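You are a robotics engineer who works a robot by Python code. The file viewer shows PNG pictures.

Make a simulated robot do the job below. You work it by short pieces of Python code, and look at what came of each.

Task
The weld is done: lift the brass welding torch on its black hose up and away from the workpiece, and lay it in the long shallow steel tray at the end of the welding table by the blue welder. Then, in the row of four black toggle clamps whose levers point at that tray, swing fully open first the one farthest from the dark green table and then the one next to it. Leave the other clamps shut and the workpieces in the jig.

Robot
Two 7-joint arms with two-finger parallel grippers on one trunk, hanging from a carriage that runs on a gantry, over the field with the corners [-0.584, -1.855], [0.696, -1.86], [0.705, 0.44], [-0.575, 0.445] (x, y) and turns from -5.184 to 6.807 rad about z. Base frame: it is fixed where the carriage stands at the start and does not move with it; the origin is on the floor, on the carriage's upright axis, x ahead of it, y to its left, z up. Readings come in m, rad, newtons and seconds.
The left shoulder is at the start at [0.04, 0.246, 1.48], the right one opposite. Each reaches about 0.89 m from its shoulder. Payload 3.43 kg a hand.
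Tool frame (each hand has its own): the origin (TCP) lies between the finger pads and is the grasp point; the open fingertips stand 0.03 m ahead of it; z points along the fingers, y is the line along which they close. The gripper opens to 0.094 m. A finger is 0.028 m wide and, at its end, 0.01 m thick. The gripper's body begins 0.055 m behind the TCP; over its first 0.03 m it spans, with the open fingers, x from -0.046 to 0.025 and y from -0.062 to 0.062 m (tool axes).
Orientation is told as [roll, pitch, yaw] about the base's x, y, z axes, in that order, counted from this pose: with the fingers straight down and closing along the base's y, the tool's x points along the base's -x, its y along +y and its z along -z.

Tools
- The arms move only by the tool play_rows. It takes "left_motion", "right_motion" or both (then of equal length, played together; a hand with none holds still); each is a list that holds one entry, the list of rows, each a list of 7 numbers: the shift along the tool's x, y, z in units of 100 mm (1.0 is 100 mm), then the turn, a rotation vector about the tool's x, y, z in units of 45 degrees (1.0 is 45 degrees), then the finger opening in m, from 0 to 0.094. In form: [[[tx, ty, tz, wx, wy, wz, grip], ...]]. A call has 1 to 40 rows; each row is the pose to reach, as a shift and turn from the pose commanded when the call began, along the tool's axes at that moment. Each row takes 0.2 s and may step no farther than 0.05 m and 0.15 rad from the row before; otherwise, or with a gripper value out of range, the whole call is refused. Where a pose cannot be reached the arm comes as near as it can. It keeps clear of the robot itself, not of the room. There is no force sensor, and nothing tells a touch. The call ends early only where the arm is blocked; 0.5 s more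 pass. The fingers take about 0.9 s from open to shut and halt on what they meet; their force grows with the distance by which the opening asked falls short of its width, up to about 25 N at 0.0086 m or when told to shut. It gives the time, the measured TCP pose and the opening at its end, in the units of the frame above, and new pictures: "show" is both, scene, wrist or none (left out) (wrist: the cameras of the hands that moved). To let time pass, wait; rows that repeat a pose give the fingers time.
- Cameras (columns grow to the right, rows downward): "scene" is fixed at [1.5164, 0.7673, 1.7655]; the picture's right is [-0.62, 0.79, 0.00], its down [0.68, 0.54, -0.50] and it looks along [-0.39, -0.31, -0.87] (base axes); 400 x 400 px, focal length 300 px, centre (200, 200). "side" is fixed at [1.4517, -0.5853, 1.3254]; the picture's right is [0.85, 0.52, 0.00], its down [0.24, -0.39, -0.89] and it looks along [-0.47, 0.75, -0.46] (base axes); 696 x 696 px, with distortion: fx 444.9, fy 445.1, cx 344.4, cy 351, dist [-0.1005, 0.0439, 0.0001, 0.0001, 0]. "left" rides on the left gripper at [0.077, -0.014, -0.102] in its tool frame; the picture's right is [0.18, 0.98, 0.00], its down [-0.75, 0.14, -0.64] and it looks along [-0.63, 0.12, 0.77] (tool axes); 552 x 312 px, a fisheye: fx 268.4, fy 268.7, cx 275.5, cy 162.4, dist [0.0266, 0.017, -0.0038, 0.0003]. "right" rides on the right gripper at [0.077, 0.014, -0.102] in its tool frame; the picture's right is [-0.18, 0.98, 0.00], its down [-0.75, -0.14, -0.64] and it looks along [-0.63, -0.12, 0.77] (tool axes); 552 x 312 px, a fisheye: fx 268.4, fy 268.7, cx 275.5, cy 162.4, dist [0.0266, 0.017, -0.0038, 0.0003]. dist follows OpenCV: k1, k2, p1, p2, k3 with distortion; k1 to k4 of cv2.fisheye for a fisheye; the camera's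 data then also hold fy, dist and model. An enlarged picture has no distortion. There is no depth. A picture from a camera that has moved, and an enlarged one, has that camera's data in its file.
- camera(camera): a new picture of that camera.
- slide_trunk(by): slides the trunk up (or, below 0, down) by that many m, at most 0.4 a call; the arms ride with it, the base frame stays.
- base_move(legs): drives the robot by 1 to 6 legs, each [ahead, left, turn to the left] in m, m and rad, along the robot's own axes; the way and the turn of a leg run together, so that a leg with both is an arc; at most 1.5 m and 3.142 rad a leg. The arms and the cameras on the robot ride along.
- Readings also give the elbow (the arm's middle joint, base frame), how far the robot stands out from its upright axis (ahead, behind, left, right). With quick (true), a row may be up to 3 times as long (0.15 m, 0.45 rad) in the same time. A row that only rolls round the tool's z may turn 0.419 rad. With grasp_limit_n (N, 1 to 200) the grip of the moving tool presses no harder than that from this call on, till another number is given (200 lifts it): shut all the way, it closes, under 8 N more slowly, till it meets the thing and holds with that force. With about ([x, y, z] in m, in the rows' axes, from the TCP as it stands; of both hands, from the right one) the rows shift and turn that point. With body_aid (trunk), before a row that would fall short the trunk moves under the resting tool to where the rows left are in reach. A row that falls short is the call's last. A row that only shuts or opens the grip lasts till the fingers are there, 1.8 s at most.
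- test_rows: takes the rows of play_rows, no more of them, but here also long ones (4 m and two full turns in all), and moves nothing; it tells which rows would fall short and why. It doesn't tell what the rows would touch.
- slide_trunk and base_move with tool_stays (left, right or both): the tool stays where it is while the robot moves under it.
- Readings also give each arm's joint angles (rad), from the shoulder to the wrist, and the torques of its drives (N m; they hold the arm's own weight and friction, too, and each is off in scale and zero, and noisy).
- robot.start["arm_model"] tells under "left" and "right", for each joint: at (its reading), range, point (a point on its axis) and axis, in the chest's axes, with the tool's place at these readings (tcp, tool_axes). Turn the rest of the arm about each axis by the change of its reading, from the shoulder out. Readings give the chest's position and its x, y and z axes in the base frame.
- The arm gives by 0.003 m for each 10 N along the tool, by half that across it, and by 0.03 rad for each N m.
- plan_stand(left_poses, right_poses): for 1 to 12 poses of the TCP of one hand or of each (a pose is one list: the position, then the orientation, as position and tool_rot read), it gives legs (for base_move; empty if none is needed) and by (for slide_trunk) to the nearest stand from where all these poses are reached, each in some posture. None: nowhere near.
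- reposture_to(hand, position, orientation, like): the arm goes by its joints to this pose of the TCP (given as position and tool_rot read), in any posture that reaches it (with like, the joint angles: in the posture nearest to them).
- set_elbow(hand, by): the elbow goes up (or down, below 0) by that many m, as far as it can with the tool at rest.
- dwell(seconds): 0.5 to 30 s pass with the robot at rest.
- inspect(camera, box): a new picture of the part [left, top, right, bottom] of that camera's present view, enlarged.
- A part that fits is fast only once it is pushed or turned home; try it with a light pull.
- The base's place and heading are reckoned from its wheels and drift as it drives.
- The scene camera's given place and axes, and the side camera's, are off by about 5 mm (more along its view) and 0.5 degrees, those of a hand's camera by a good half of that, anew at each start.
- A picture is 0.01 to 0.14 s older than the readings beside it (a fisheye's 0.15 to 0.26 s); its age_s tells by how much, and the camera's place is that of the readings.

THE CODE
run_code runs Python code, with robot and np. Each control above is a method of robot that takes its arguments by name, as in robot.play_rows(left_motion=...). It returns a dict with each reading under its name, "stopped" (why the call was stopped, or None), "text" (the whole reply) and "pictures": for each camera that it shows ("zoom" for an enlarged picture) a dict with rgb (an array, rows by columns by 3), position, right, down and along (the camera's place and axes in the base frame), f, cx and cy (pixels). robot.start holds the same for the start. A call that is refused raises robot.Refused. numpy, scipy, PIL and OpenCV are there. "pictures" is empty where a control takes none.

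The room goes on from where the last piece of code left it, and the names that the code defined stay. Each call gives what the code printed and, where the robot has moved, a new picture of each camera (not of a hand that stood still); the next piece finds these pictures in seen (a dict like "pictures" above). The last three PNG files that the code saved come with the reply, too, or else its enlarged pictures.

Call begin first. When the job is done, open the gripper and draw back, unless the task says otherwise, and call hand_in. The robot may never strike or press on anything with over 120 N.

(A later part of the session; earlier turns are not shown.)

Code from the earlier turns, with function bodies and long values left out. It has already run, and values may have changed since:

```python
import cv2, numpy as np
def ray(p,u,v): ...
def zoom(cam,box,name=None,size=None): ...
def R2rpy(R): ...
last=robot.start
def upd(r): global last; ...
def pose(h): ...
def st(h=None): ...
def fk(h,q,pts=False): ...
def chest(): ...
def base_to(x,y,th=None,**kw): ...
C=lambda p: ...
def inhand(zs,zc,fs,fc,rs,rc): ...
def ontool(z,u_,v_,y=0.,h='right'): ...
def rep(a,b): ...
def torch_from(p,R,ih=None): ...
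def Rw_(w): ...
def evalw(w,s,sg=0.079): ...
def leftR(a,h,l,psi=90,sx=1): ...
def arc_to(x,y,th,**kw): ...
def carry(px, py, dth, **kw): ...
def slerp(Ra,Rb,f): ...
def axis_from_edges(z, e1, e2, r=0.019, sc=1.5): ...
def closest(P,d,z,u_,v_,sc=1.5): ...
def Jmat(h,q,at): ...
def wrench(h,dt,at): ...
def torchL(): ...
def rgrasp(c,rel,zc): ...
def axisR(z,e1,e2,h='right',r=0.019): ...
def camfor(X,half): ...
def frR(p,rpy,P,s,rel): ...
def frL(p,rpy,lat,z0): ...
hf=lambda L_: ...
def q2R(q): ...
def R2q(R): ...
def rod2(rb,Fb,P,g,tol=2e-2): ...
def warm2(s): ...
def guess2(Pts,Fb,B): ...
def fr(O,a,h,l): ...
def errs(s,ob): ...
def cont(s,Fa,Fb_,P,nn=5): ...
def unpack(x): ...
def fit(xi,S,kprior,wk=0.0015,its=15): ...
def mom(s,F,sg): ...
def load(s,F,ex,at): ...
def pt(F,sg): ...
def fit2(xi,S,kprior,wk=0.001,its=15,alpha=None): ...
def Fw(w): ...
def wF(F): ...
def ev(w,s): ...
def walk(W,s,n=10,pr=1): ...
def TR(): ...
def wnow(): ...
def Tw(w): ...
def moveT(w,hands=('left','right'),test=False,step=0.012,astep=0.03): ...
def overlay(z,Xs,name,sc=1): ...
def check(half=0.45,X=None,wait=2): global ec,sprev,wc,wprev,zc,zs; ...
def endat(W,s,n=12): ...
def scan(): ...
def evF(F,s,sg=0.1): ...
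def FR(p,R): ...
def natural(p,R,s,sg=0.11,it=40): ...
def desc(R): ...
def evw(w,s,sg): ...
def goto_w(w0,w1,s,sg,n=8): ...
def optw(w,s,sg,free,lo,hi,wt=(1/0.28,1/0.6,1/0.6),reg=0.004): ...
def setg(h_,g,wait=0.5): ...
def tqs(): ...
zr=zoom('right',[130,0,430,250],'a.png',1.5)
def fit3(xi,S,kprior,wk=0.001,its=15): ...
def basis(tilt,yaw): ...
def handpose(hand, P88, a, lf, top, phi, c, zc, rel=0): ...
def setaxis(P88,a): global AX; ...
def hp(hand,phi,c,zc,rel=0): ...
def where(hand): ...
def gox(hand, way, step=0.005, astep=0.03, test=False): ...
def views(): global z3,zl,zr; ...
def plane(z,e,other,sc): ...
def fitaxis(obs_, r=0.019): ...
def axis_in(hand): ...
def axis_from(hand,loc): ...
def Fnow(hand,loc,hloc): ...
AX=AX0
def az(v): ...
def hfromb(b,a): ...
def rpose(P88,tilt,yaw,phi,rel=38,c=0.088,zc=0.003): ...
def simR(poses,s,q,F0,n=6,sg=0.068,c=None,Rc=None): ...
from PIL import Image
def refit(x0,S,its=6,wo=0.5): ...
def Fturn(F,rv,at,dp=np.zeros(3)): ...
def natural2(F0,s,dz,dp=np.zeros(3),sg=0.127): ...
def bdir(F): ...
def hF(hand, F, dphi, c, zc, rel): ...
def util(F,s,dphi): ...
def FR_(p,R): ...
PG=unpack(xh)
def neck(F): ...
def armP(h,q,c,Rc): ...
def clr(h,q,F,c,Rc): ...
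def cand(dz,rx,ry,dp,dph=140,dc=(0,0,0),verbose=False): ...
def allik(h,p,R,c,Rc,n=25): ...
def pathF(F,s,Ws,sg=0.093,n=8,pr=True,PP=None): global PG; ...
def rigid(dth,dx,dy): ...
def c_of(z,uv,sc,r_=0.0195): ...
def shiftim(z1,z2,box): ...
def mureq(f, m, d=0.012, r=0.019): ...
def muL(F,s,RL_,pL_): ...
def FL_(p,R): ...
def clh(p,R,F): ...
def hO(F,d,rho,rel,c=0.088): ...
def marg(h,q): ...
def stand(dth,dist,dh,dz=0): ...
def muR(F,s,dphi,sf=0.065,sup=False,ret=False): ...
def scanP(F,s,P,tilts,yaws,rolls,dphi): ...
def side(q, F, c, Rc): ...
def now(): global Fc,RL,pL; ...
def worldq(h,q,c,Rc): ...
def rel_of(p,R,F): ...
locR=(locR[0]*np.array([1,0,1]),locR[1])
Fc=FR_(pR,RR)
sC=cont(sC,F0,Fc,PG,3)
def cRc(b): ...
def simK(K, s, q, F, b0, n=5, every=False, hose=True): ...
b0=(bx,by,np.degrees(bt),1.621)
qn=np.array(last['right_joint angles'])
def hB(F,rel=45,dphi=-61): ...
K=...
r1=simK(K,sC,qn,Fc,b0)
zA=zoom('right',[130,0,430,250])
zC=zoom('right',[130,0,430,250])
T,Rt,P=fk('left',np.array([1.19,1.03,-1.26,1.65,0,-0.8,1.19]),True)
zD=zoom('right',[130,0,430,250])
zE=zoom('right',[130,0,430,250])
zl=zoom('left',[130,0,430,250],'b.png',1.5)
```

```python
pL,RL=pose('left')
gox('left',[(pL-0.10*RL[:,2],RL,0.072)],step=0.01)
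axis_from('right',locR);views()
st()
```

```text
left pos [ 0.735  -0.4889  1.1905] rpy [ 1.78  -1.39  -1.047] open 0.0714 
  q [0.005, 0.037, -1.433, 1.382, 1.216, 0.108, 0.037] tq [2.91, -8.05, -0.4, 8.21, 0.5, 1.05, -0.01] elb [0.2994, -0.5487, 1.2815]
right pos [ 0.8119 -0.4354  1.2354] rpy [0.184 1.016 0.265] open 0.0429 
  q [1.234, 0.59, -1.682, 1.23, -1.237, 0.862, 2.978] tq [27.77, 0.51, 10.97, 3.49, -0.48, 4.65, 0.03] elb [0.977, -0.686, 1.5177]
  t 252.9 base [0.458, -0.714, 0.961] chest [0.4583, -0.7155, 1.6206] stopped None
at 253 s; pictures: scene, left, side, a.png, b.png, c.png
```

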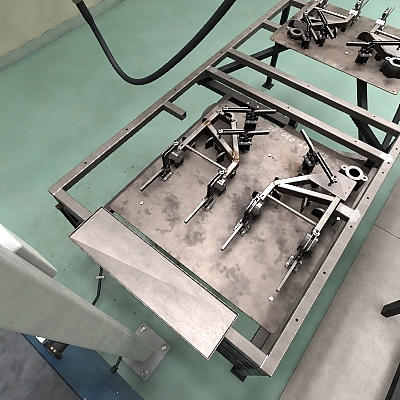

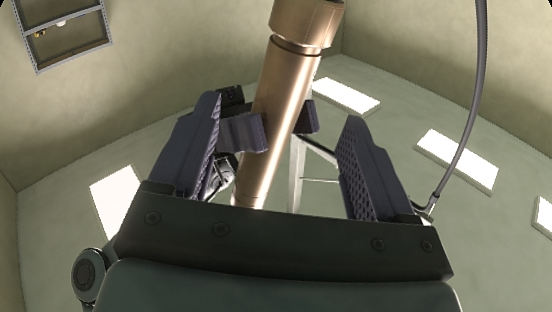

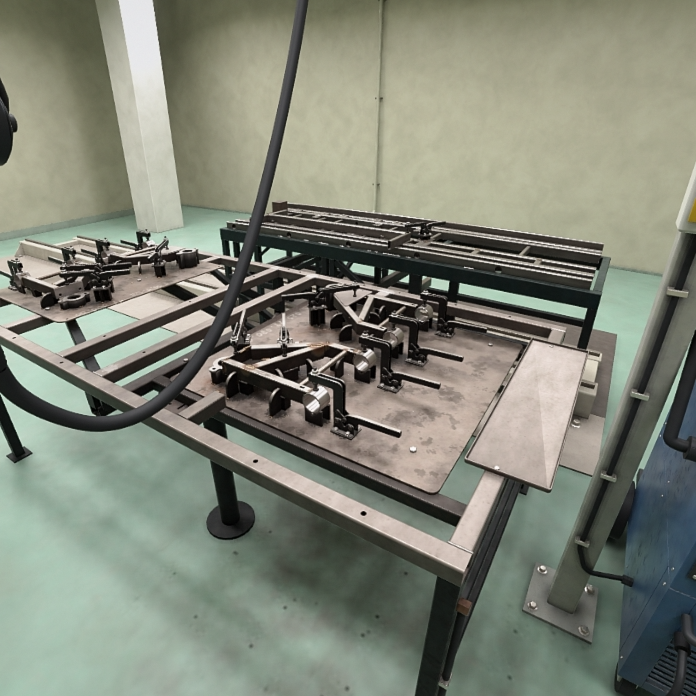

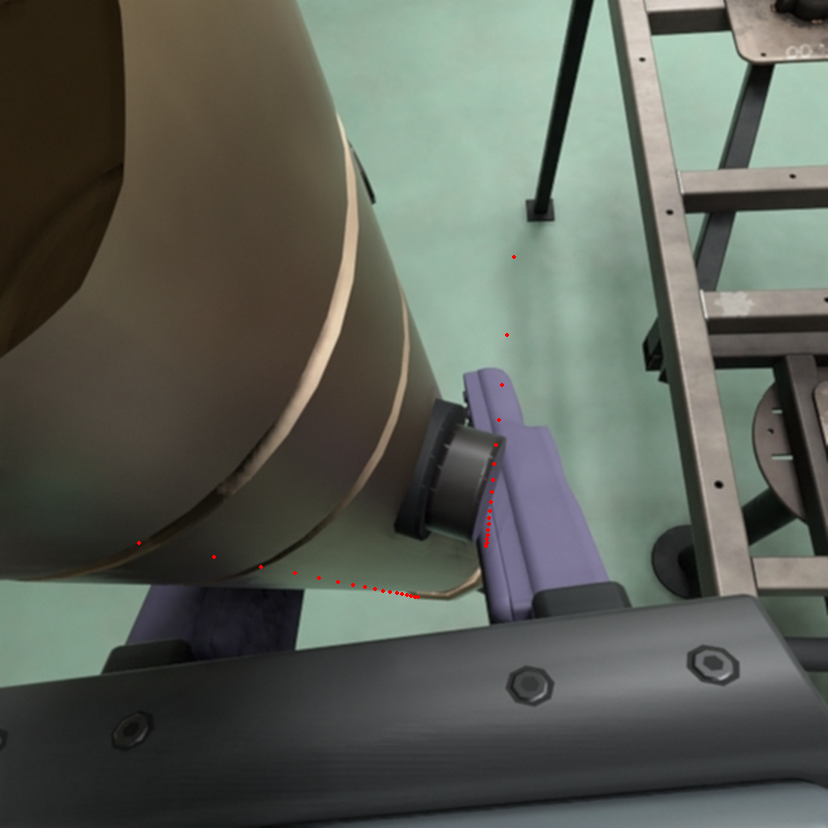

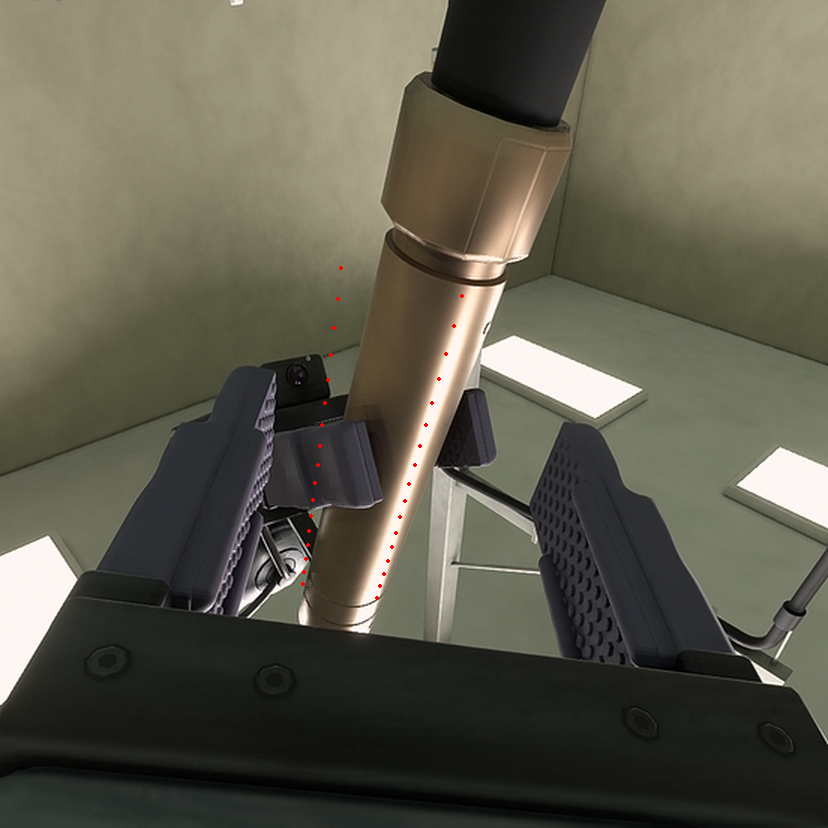

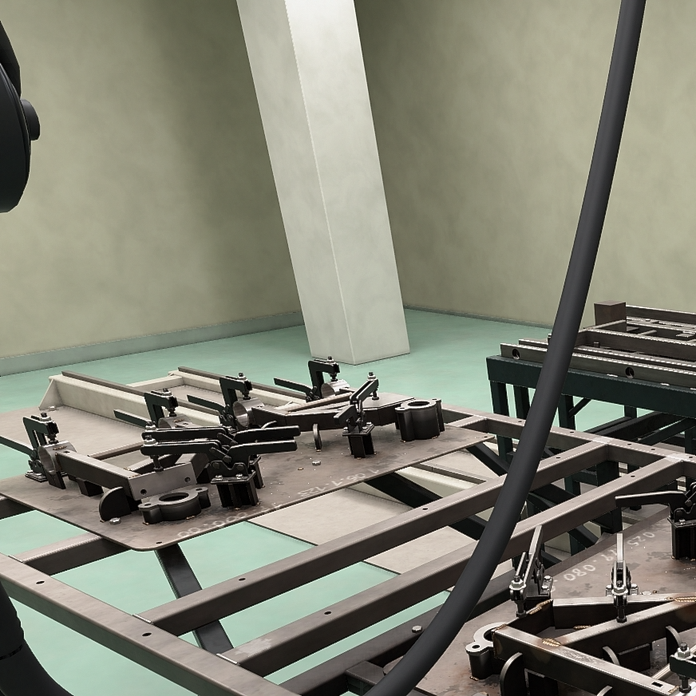

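```python
fitaxis([(zr,[(5,581),(410,596)],[(300,10),(440,395)],1.5,1.0),(zl,[(384,245),(303,600)],[(503,290),(378,610)],1.5,0.3)])
print(axis_in('right'),'button',c_of(zr,(492,490),1.5,0.027),c_of(zr,(492,490),1.5,0.028),c_of(zr,(410,536),1.5),'groove',c_of(zl,(440,282),1.5))
def nowR():
    global Fc,sC
    pR,RR=pose('right');F1=FR_(pR,RR);sC=cont(sC,Fc,F1,PG,5);Fc=F1;c,Rc=chest();q=np.array(last['right_joint angles']);e=evF(Fc,sC)
    print('w',wF(Fc).round(2).tolist(),'q',q.round(2),'neck %.3f side %.2f'%(clr('right',q,Fc,c,Rc),side(q,Fc,c,Rc)),muR(Fc,sC,-61,0.06)[:2],'low',e['low'].round(2),'cl %.2f'%e['cl'],'open',last['right_opening'],last['stopped'])
    return e
def handfor(w):
    # right hand pose that puts the torch at w with the present hold
    pR,RR=pose('right');F0=FR_(pR,RR);F1=Fw(w);Rr=F1[1]@F0[1].T;return F1[0]+Rr@(pR-F0[0]),Rr@RR
locRn=axis_in('right');locR=(locRn[0]+np.array([0,0.002,0]),locRn[1]);nowR()
gox('right',[(*handfor((0.83,-0.41,1.24,85,100,-72)),0.0),(*handfor((0.84,-0.40,1.25,68,50,-130)),0.0)],astep=0.035,test=True)
```

```text
shift [ 0.0022 -0.0004 -0.0471  0.0361] res [ 0.0009  0.0009 -0.0009 -0.001  -0.0025 -0.0027  0.0024  0.0026]
tilt 75.9 yaw 147.1
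left phi 75.7 rel -5.7 c 0.1266 y -0.0026 zc 0.0881 skew 3.5
right phi -137.6 rel 42.2 c 0.0841 y -0.0023 zc 0.0013 skew 3.4
(array([-0.0028, -0.0021,  0.0039]), array([-0.739 ,  0.0592,  0.6711])) button (0.0085, -83.2) (-0.0003, -86.0) (0.0261, -101.3) groove (0.1594, 56.2)
w [0.81, -0.43, 1.22, 75.93, 147.07, -19.33] q [ 1.23  0.59 -1.68  1.23 -1.24  0.86  2.98] neck 0.052 side -0.12 (0.29, array([0.05, 0.04, 0.19])) low [ 0.8  -0.24  0.85] cl 0.27 open 0.0429 None
19 every row is in reach
at 253 s; pictures: scene, side
```

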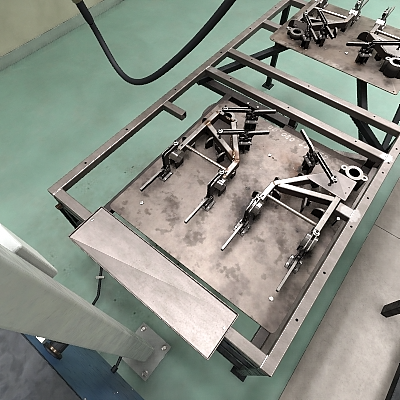

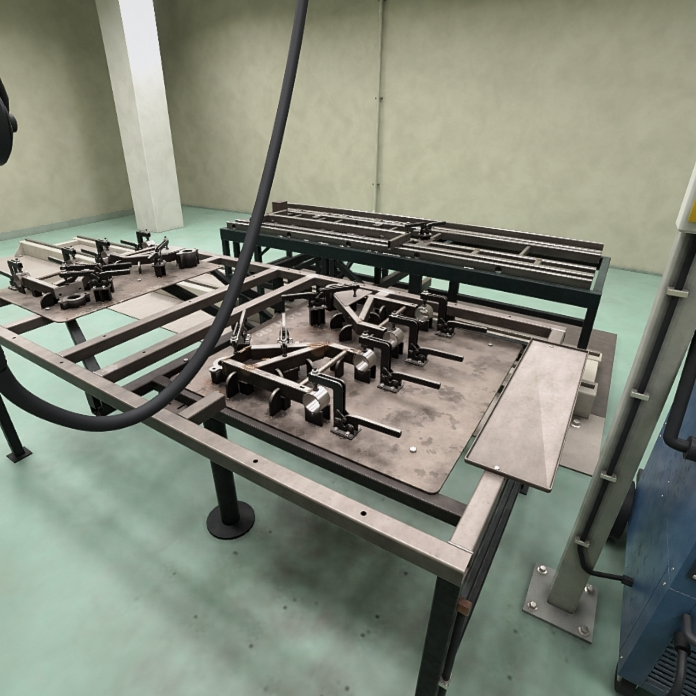

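```python
zA=zoom('right',[130,0,430,250])
gox('right',[(*handfor((0.83,-0.41,1.24,85,100,-70)),0.0)],astep=0.025);nowR()
zB=zoom('right',[130,0,430,250])
if last['right_opening']>0.042:
    gox('right',[(*handfor((0.84,-0.40,1.25,72,52,-124)),0.0)],astep=0.025);nowR()
axis_from('right',locR);views()
Image.fromarray(np.hstack([zA['rgb'],zB['rgb']])).save('c.png')
```

```text
w [0.83, -0.41, 1.24, 85.11, 103.21, -66.75] q [ 1.36  0.49 -1.75  1.16 -1.34  0.78  2.98] neck 0.051 side -0.15 (0.29, array([0.05, 0.19, 0.21])) low [ 0.88 -0.23  0.86] cl 0.25 open 0.0429 None
w [0.84, -0.4, 1.25, 72.22, 50.56, -125.48] q [ 1.38  0.56 -1.66  1.36 -1.3   0.47  3.01] neck 0.052 side -0.20 (0.33, array([ 0.11,  0.45, -0.1 ])) low [ 0.96 -0.17  0.88] cl 0.21 open 0.0426 None
at 258 s; pictures: scene, right, side, a.png, b.png, c.png
```

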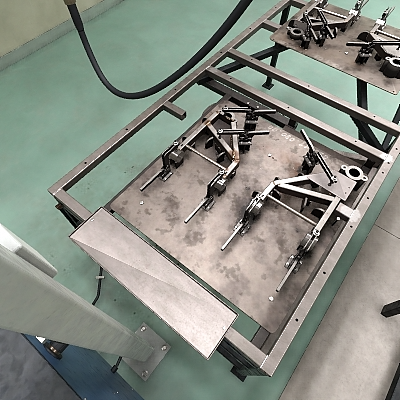

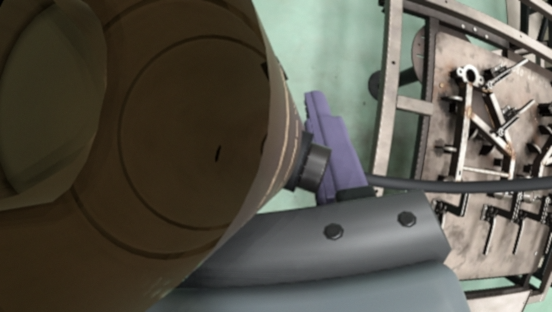

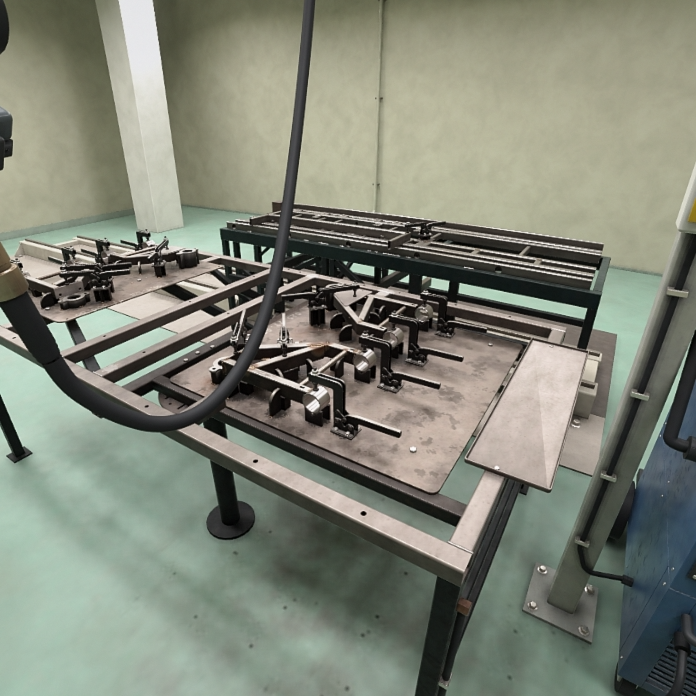

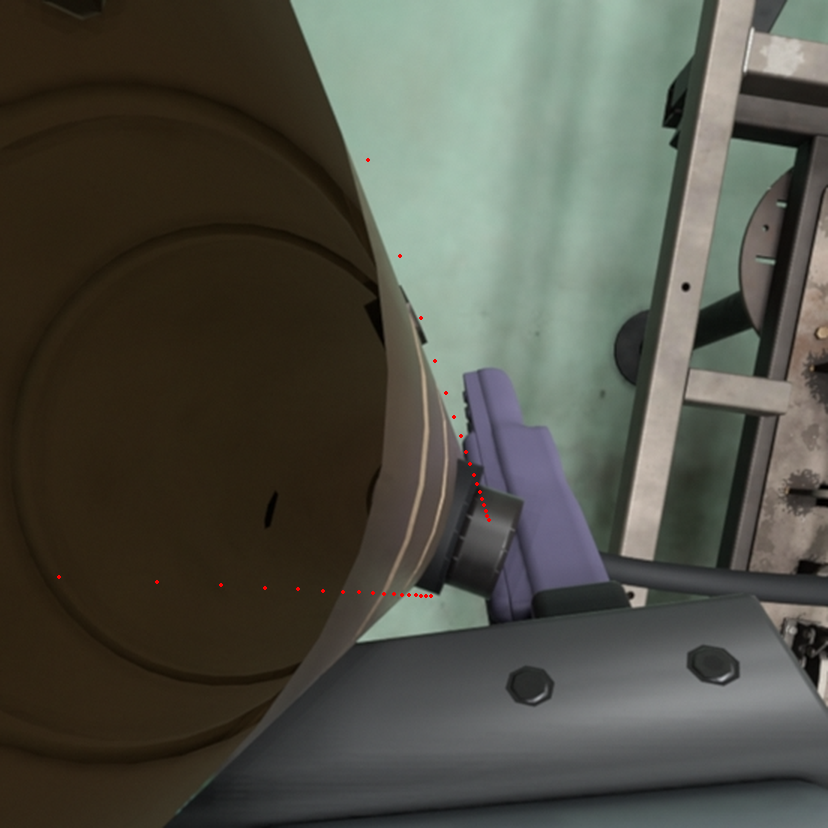

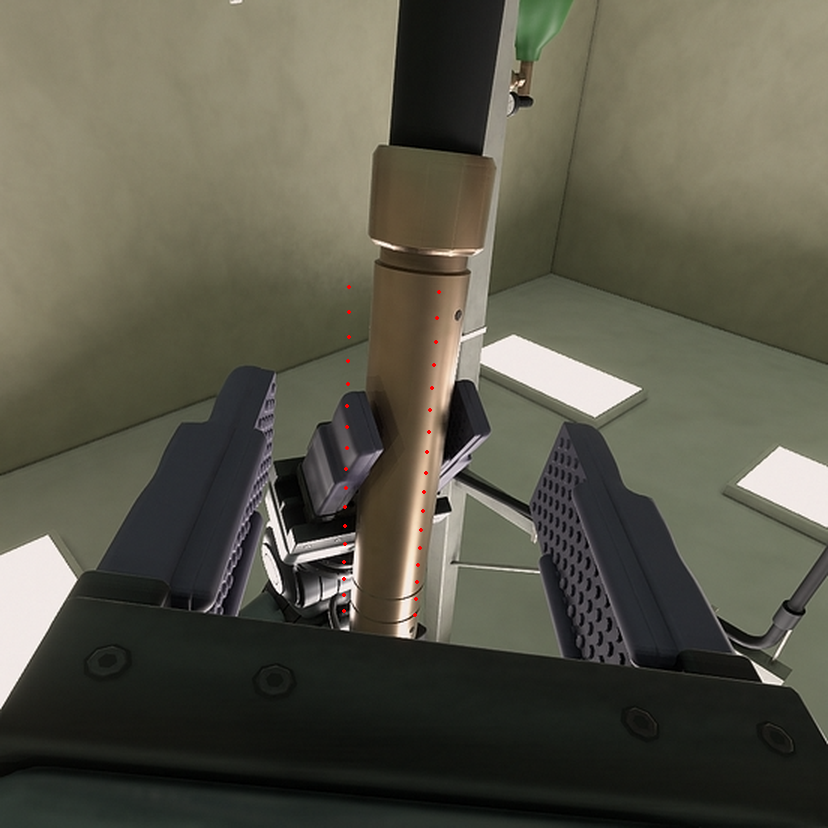

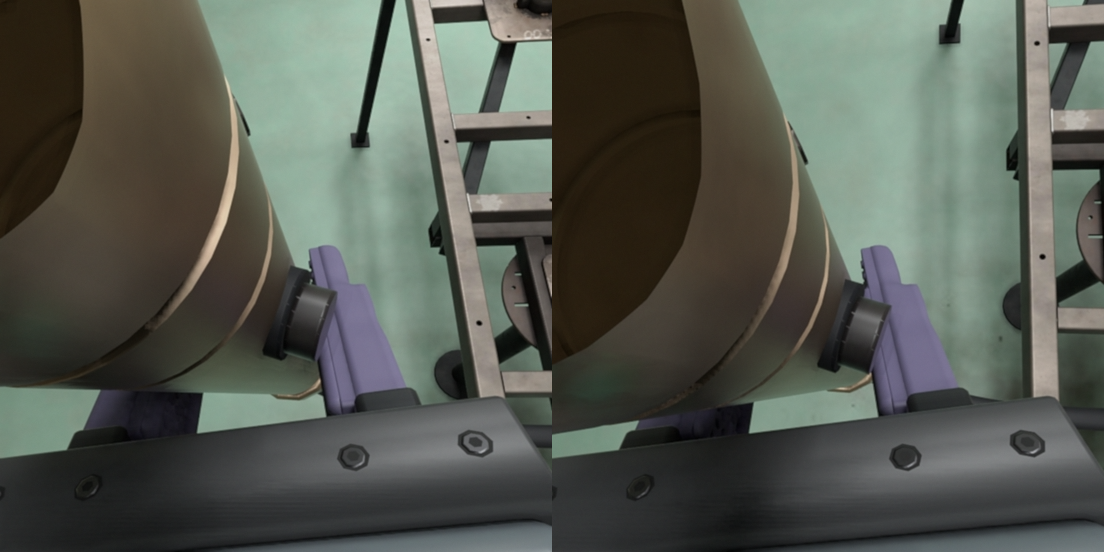

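```python
fitaxis([(zr,[(292,5),(455,445)],[(175,815),(415,585)],1.5,1.0),(zl,[(374,275),(352,590)],[(469,285),(420,590)],1.5,0.4)])
print(axis_in('right'),'groove',c_of(zl,(420,272),1.5))
pR,RR=pose('right')
zb=zoom('right',[270,130,350,210],'a.png',1.5)
for uv in[(523,500),(490,598),(507,549),(482,466),(440,593)]:
    o,d=ray(zr,uv[0]/1.5,uv[1]/1.5);t=((AX[0]+(0.019-0.088)*AX[1])-o)@AX[1]/(d@AX[1]);X=o+t*d;v=X-AX[0];print(uv,'r %.4f phi %.1f'%(np.hypot(v@AX[2],v@AX[3]),np.degrees(np.arctan2(v@AX[2],v@AX[3]))),(RR.T@(X-pR)).round(4))
```

```text
shift [ 0.0023 -0.0045  0.0567 -0.1378] res [-0.0017 -0.0022  0.0005  0.0006 -0.0022 -0.0026  0.0017  0.0025]
tilt 79.6 yaw 68.6
left phi 153.1 rel 7.2 c 0.1477 y 0.0017 zc 0.1398 skew -5.6
right phi -50.5 rel 50.5 c 0.0888 y -0.0007 zc 0.0083 skew 1.6
(array([ 0.0005, -0.0007,  0.0076]), array([-0.6355,  0.0276,  0.7716])) groove (0.1615, 140.0)
(523, 500) r 0.0256 phi 18.9 [ 0.0384  0.0217 -0.0513]
(490, 598) r 0.0265 phi -5.4 [ 0.0307  0.0168 -0.0575]
(507, 549) r 0.0255 phi 6.6 [ 0.0346  0.0193 -0.0544]
(482, 466) r 0.0209 phi 26.6 [ 0.0416  0.0179 -0.0486]
(440, 593) r 0.0220 phi -12.5 [ 0.0316  0.0116 -0.0566]
at 258 s; pictures: a.png
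```

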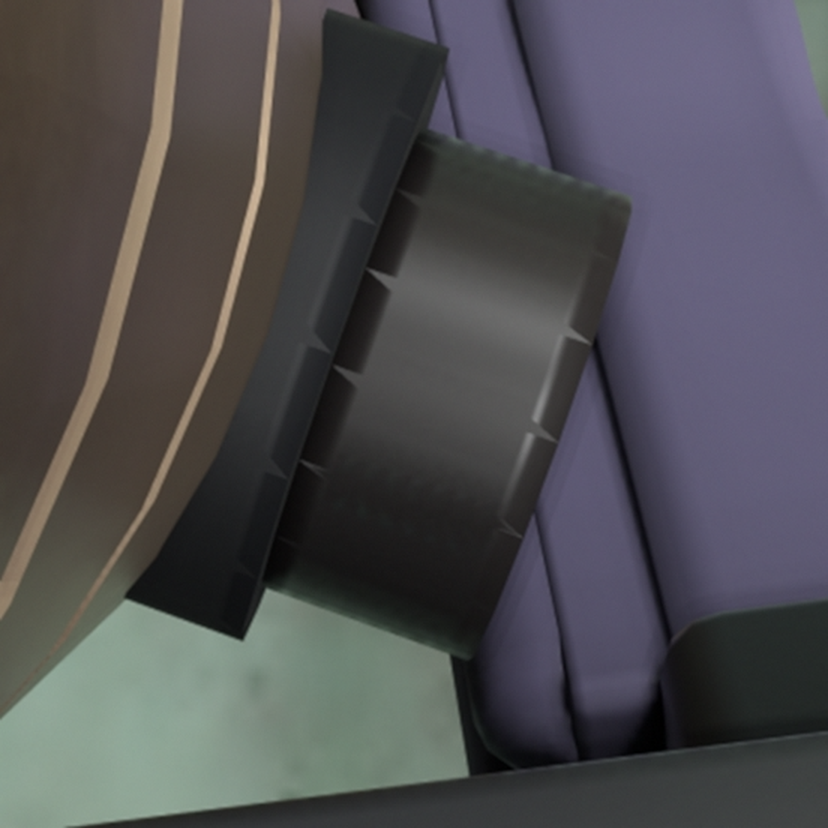

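```python
d_=np.array([-0.615,0.04,0.787]);d_/=np.linalg.norm(d_)
locR=(np.array([0,0,0.004])+0.006*d_,d_)
radt=np.array([-0.787,0,-0.615]);bR=np.cos(np.radians(57))*radt+np.sin(np.radians(57))*np.array([0,1,0])
nowR();axis_from('right',locR);where('right')
pR,RR=pose('right');FR0=FR_(pR,RR);HOLD=(FR0[1].T@(pR-FR0[0]),FR0[1].T@RR)
def hB(F,**k): return F[0]+F[1]@HOLD[0],F[1]@HOLD[1]
c1,Rc1=chest();pL,RL=pose('left')
qpk=np.array([0.6,1.45,-1.2,1.3,0.0,-0.3,0.9]);T,Rt,P=fk('left',qpk,True);print(T,P.round(2),Rt.round(2))
print('left now in chest',Rc1.T@(pL-c1))
bx,by,bt=last['robot x, y, heading'];b0=(bx,by,np.degrees(bt),1.621);qn=np.array(last['right_joint angles'])
K=[((0.85,-0.38,1.25,68,55,-130),None),(None,(0.69,-0.6,55,1.621)),(None,(0.69,-0.35,55,1.621)),((1.17,-0.02,1.24,60,50,-138),None),(None,(0.69,-0.05,55,1.621)),((1.26,0.26,1.24,53,50,-143),None),(None,(0.69,0.08,55,1.5)),((1.33,0.39,1.04,38,55,-145),(0.69,0.1,60,1.4)),((1.36,0.45,0.91,25,70,-145),(0.69,0.1,65,1.3)),((1.38,0.49,0.82,16,84,-142),(0.69,0.1,70,1.22)),((1.38,0.5,0.76,4,86,-145),(0.69,0.1,70,1.15))]
r1=simK(K,sC,qn,Fc,b0,n=4)
```

```text
w [0.84, -0.4, 1.24, 79.76, 77.62, -94.67] q [ 1.38  0.56 -1.66  1.36 -1.3   0.47  3.01] neck 0.032 side -0.15 (0.3, array([0.09, 0.28, 0.  ])) low [ 0.9  -0.19  0.86] cl 0.22 open 0.0426 None
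right phi -58.4 rel 51.9 c 0.0820 y -0.0000 zc 0.0040 skew 2.3
[ 0.5148  0.7506 -0.3533] [[ 0.04  0.17  0.  ]
 [ 0.04  0.25  0.  ]
 [ 0.05  0.35 -0.01]
 [ 0.09  0.58 -0.05]
 [ 0.31  0.65 -0.21]
 [ 0.38  0.67 -0.25]
 [ 0.42  0.69 -0.28]] [[-0.68  0.05  0.73]
 [ 0.52  0.73  0.44]
 [-0.51  0.68 -0.52]]
left now in chest [ 0.3439 -0.0983 -0.4324]
[0.85, -0.38, 1.25, 68.0, 55.0, -130.0] [0.46, -0.71, 55.06, 1.62] 
     q [ 1.4  0.5 -1.7  1.4 -1.4  0.2  2.9] err 0.000 neck 0.031 side -0.16 tip-chest 0.37 mu 0.36 [ 0.16  0.54 -0.24] hose 0.18 robot 0.48 [ 0.96 -0.11  0.88]
[1.08, -0.27, 1.25, 68.0, 54.94, -130.0] [0.69, -0.6, 55.0, 1.62] 
     q [ 1.4  0.5 -1.7  1.4 -1.4  0.2  2.9] err 0.000 neck 0.031 side -0.16 tip-chest 0.37 mu 0.34 [ 0.09  0.56 -0.22] hose 0.17 robot 0.48 [1.18 0.   0.89]
[1.08, -0.02, 1.25, 68.0, 54.94, -130.0] [0.69, -0.35, 55.0, 1.62] 
     q [ 1.4  0.5 -1.7  1.4 -1.4  0.2  2.9] err 0.000 neck 0.031 side -0.16 tip-chest 0.37 mu 0.33 [ 0.08  0.58 -0.42] hose 0.16 robot 0.48 [1.17 0.27 0.86]
[1.17, -0.02, 1.24, 60.0, 50.0, -138.0] [0.69, -0.35, 55.0, 1.62] 
     q [ 1.5  0.6 -1.7  1.3 -1.3  0.2  2.7] err 0.000 neck 0.031 side -0.14 tip-chest 0.41 mu 0.34 [ 0.04  0.72 -0.37] hose 0.18 robot 0.48 [1.28 0.28 0.89]
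[1.17, 0.28, 1.24, 60.0, 50.0, -138.0] [0.69, -0.05, 55.0, 1.62] 
     q [ 1.5  0.6 -1.7  1.3 -1.3  0.2  2.7] err 0.000 neck 0.031 side -0.14 tip-chest 0.41 mu 0.34 [-0.02  0.7  -0.44] hose 0.21 robot 0.48 [1.26 0.59 0.89]
[1.26, 0.26, 1.24, 53.0, 50.0, -143.0] [0.69, -0.05, 55.0, 1.62] 
     q [ 1.5  0.7 -1.8  1.3 -1.2  0.1  2.5] err 0.000 neck 0.031 side -0.09 tip-chest 0.47 mu 0.37 [-0.04  0.82 -0.37] hose 0.23 robot 0.48 [1.36 0.58 0.93]
[1.26, 0.39, 1.12, 53.0, 50.0, -143.0] [0.69, 0.08, 55.0, 1.5] 
     q [ 1.5  0.7 -1.8  1.3 -1.2  0.1  2.5] err 0.000 neck 0.031 side -0.09 tip-chest 0.47 mu 0.39 [-0.07  0.8  -0.18] hose 0.23 robot 0.41 [1.37 0.66 0.85]
[1.33, 0.39, 1.04, 38.0, 55.0, -145.0] [0.69, 0.1, 60.0, 1.4] 
     q [ 1.5  1.  -1.8  1.5 -1.  -0.1  2.3] err 0.000 neck 0.031 side -0.06 tip-chest 0.53 mu 0.44 [-0.04  0.91 -0.04] hose 0.25 robot 0.39 [1.46 0.66 0.86]
[1.36, 0.45, 0.91, 25.0, 70.0, -145.0] [0.69, 0.1, 65.0, 1.3] 
     q [ 1.4  1.1 -1.8  1.4 -0.7 -0.   1.9] err 0.000 neck 0.031 side 0.02 tip-chest 0.62 mu 0.42 [0.05 0.87 0.07] hose 0.28 robot 0.39 [1.44 0.72 0.8 ]
[1.38, 0.49, 0.82, 16.0, 84.0, -142.0] [0.69, 0.1, 70.0, 1.22] 
     q [ 1.3  1.2 -1.9  1.2 -0.4  0.3  1.7] err 0.000 neck 0.031 side 0.10 tip-chest 0.72 mu 0.47 [0.1  0.83 0.03] hose 0.25 robot 0.39 [1.4  0.75 0.75]
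[1.38, 0.5, 0.76, 4.0, 86.0, -145.0] [0.69, 0.1, 70.0, 1.15] 
     q [ 1.2  1.2 -1.8  1.3 -0.2  0.3  1.7] err 0.000 neck 0.031 side 0.10 tip-chest 0.73 mu 0.54 [0.15 0.82 0.03] hose 0.25 robot 0.39 [1.39 0.72 0.75]
at 258 s; pictures: none, as the robot has not moved
```

```python
pL,RL=pose('left');c1,Rc1=chest()
gox('left',[(c1+Rc1@np.array([0.36,0.25,-0.40]),RL,0.072)],step=0.02)
qpk=np.array([1.2,1.6,-1.35,1.1,0.0,-0.2,1.0]);T,Rt,P=fk('left',qpk,True);print(T,P.round(2),Rt.round(2))
st()
try:
    r=upd(robot.reposture_to(hand='left',position=(c1+Rc1@T).tolist(),orientation=[float(v) for v in R2rpy(Rc1@Rt)],like=qpk.tolist()));print(r['stopped'])
except robot.Refused as ex: print('refused',ex)
st()
```

```text
[ 0.5046  0.9084 -0.0659] [[ 0.04  0.17  0.  ]
 [ 0.04  0.25  0.  ]
 [ 0.04  0.35  0.  ]
 [ 0.06  0.59 -0.  ]
 [ 0.29  0.75 -0.03]
 [ 0.36  0.79 -0.04]
 [ 0.4   0.82 -0.05]] [[-0.47 -0.45  0.76]
 [ 0.42  0.64  0.64]
 [-0.78  0.62 -0.11]]
left pos [ 0.4604 -0.2754  1.2221] rpy [ 1.778 -1.387 -1.044] open 0.0714 
  q [-0.056, 0.977, -1.299, 1.913, 1.183, 0.122, 0.464] tq [3.47, 8.1, 3.01, 5.98, 1.29, 0.72, -0.07] elb [0.0602, -0.3943, 1.4073]
right pos [ 0.838  -0.4037  1.261 ] rpy [0.143 0.567 0.372] open 0.0426 
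  q [1.384, 0.564, -1.662, 1.368, -1.304, 0.464, 3.009] tq [29.41, 0.54, 12.98, 2.47, 0.15, 2.96, -0.14] elb [0.983, -0.6689, 1.5628]
  t 262.4 base [0.458, -0.714, 0.961] chest [0.4569, -0.7155, 1.6219] stopped None
None
left pos [0.0023 0.2192 1.5578] rpy [ 1.391 -0.896  0.235] open 0.0714 
  q [0.881, 1.6, -1.035, 1.094, -0.003, -0.197, 1.014] tq [8.6, 14.96, 9.06, -1.01, 2.13, -0.17, 0.0] elb [0.0151, -0.3283, 1.6225]
right pos [ 0.8382 -0.404   1.2611] rpy [0.149 0.568 0.372] open 0.0426 
  q [1.384, 0.569, -1.658, 1.374, -1.302, 0.466, 3.009] tq [29.5, 0.1, 12.81, 2.38, 0.24, 2.78, -0.12] elb [0.9792, -0.6718, 1.56]
  t 265.6 base [0.458, -0.714, 0.959] chest [0.4585, -0.7161, 1.6197] stopped None
at 266 s; pictures: scene, left, side
```

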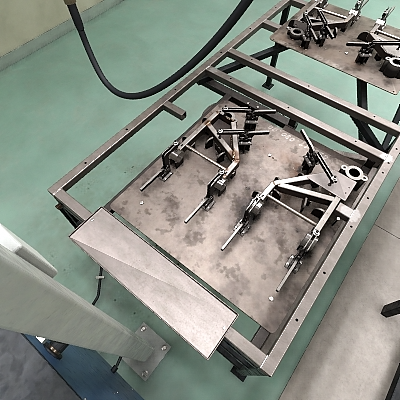

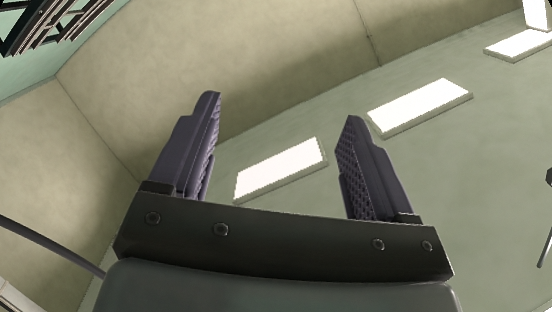

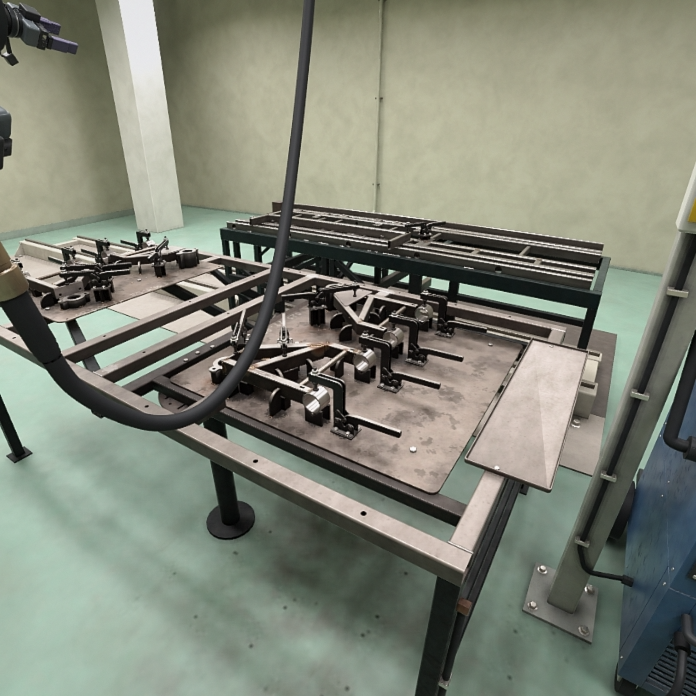

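```python
zA=zoom('right',[130,0,430,250])
gox('right',[(*handfor((0.85,-0.38,1.255,69,55,-128)),0.0)],astep=0.025);nowR()
if last['right_opening']>0.042:
    base_to(0.685,-0.6);e=nowR()
zB=zoom('right',[130,0,430,250])
Image.fromarray(np.hstack([zA['rgb'],zB['rgb']])).save('c.png')
def tpts(F): return np.vstack([neck(F),[pt(F,s_) for s_ in np.arange(-0.04,0.29,0.03)]])
zS,zT=camfor(np.array([1.08,0.0,1.12]),0.42)
overlay(zS,[e['X'][::2],tpts(Fc)],'a.png',1); overlay(zT,[e['X'][::2],tpts(Fc)],'b.png',2)
```

```text
w [0.85, -0.38, 1.25, 69.2, 55.05, -127.9] q [ 1.47  0.51 -1.7   1.4  -1.32  0.3   2.92] neck 0.032 side -0.16 (0.36, array([ 0.15,  0.52, -0.23])) low [ 0.96 -0.11  0.88] cl 0.18 open 0.0426 None
w [1.08, -0.26, 1.25, 69.18, 54.99, -128.11] q [ 1.47  0.51 -1.71  1.4  -1.32  0.3   2.92] neck 0.032 side -0.16 (0.33, array([ 0.08,  0.54, -0.22])) low [ 1.17 -0.    0.89] cl 0.21 open 0.0426 None
at 272 s; pictures: scene, right, left, side, c.png, a.png, b.png
```

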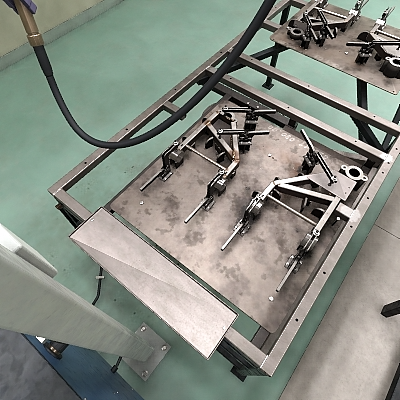

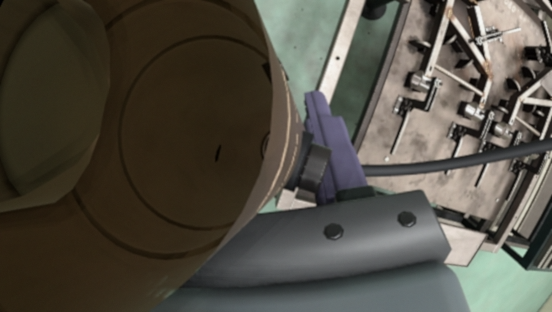

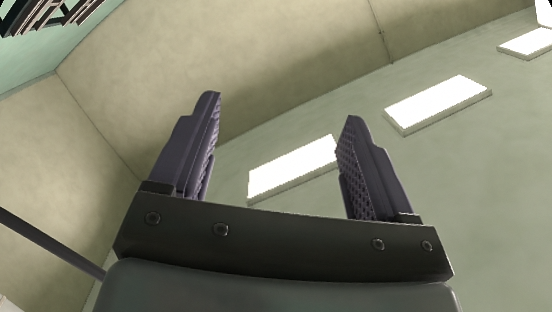

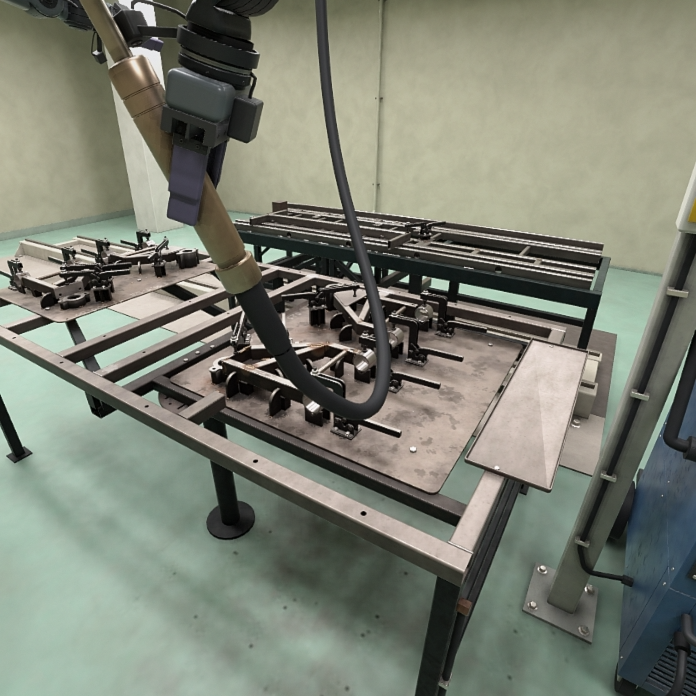

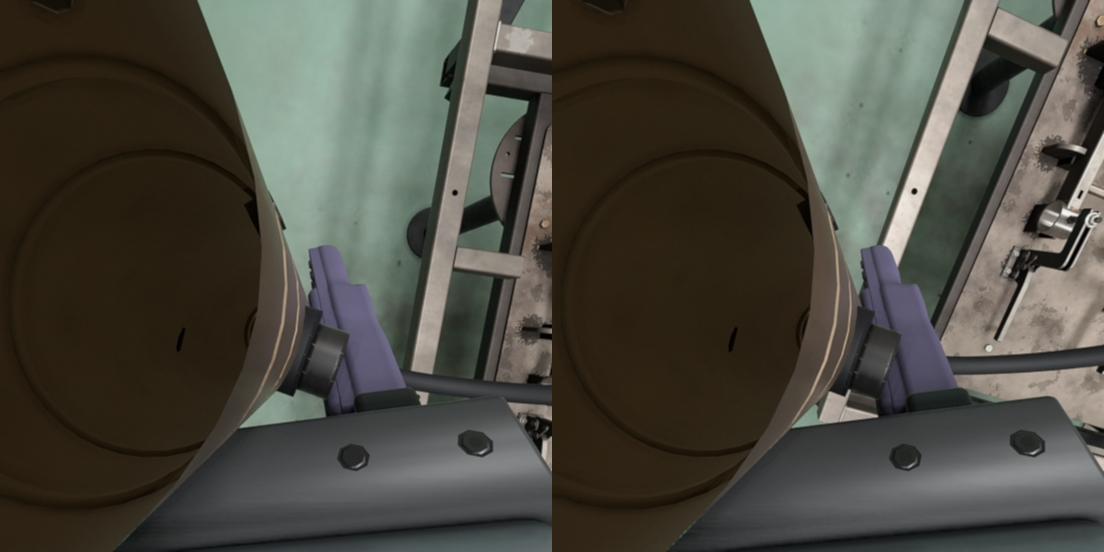

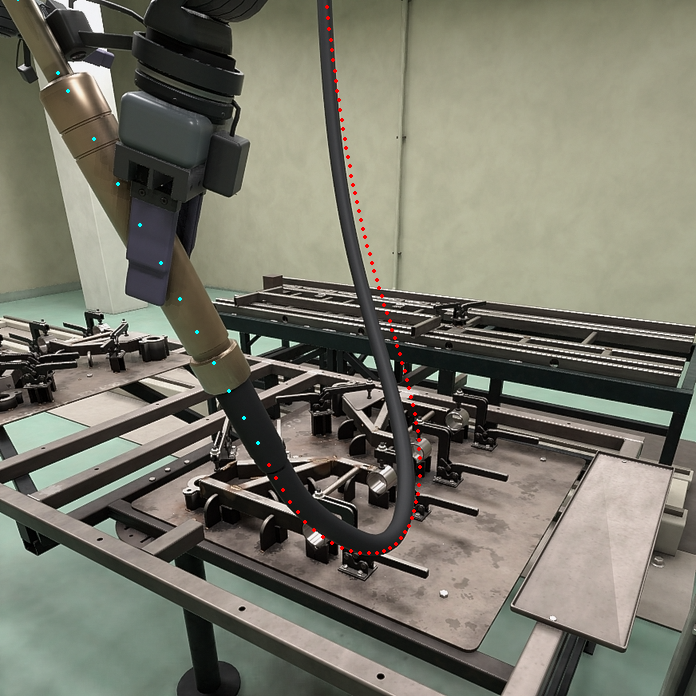

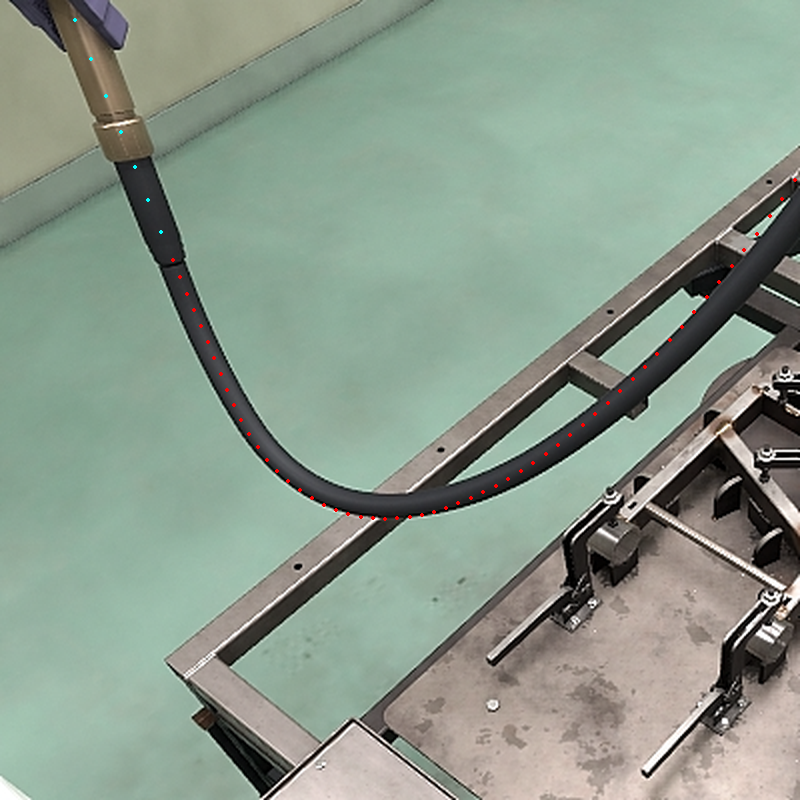

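```python
gox('right',[(*handfor((1.17,-0.27,1.25,62,50,-136)),0.0)],step=0.008,astep=0.025);nowR()
if last['right_opening']>0.042:
    base_to(0.685,-0.32);e=nowR()
zB=zoom('right',[130,0,430,250])
Image.fromarray(np.hstack([zA['rgb'],zB['rgb']])).save('c.png')
zS,zT=camfor(np.array([1.17,0.2,1.1]),0.42)
overlay(zS,[e['X'][::2],tpts(Fc)],'a.png',1); overlay(zT,[e['X'][::2],tpts(Fc)],'b.png',2)
```

```text
w [1.17, -0.27, 1.25, 62.11, 49.63, -136.32] q [ 1.5   0.57 -1.76  1.29 -1.31  0.24  2.7 ] neck 0.031 side -0.13 (0.34, array([ 0.05,  0.66, -0.15])) low [1.29 0.01 0.92] cl 0.27 open 0.0426 None
w [1.17, 0.01, 1.25, 62.23, 49.3, -136.74] q [ 1.5   0.57 -1.76  1.29 -1.32  0.24  2.7 ] neck 0.031 side -0.13 (0.33, array([ 0.03,  0.68, -0.38])) low [1.27 0.3  0.89] cl 0.22 open 0.0426 None
at 278 s; pictures: scene, right, left, side, c.png, a.png, b.png
```

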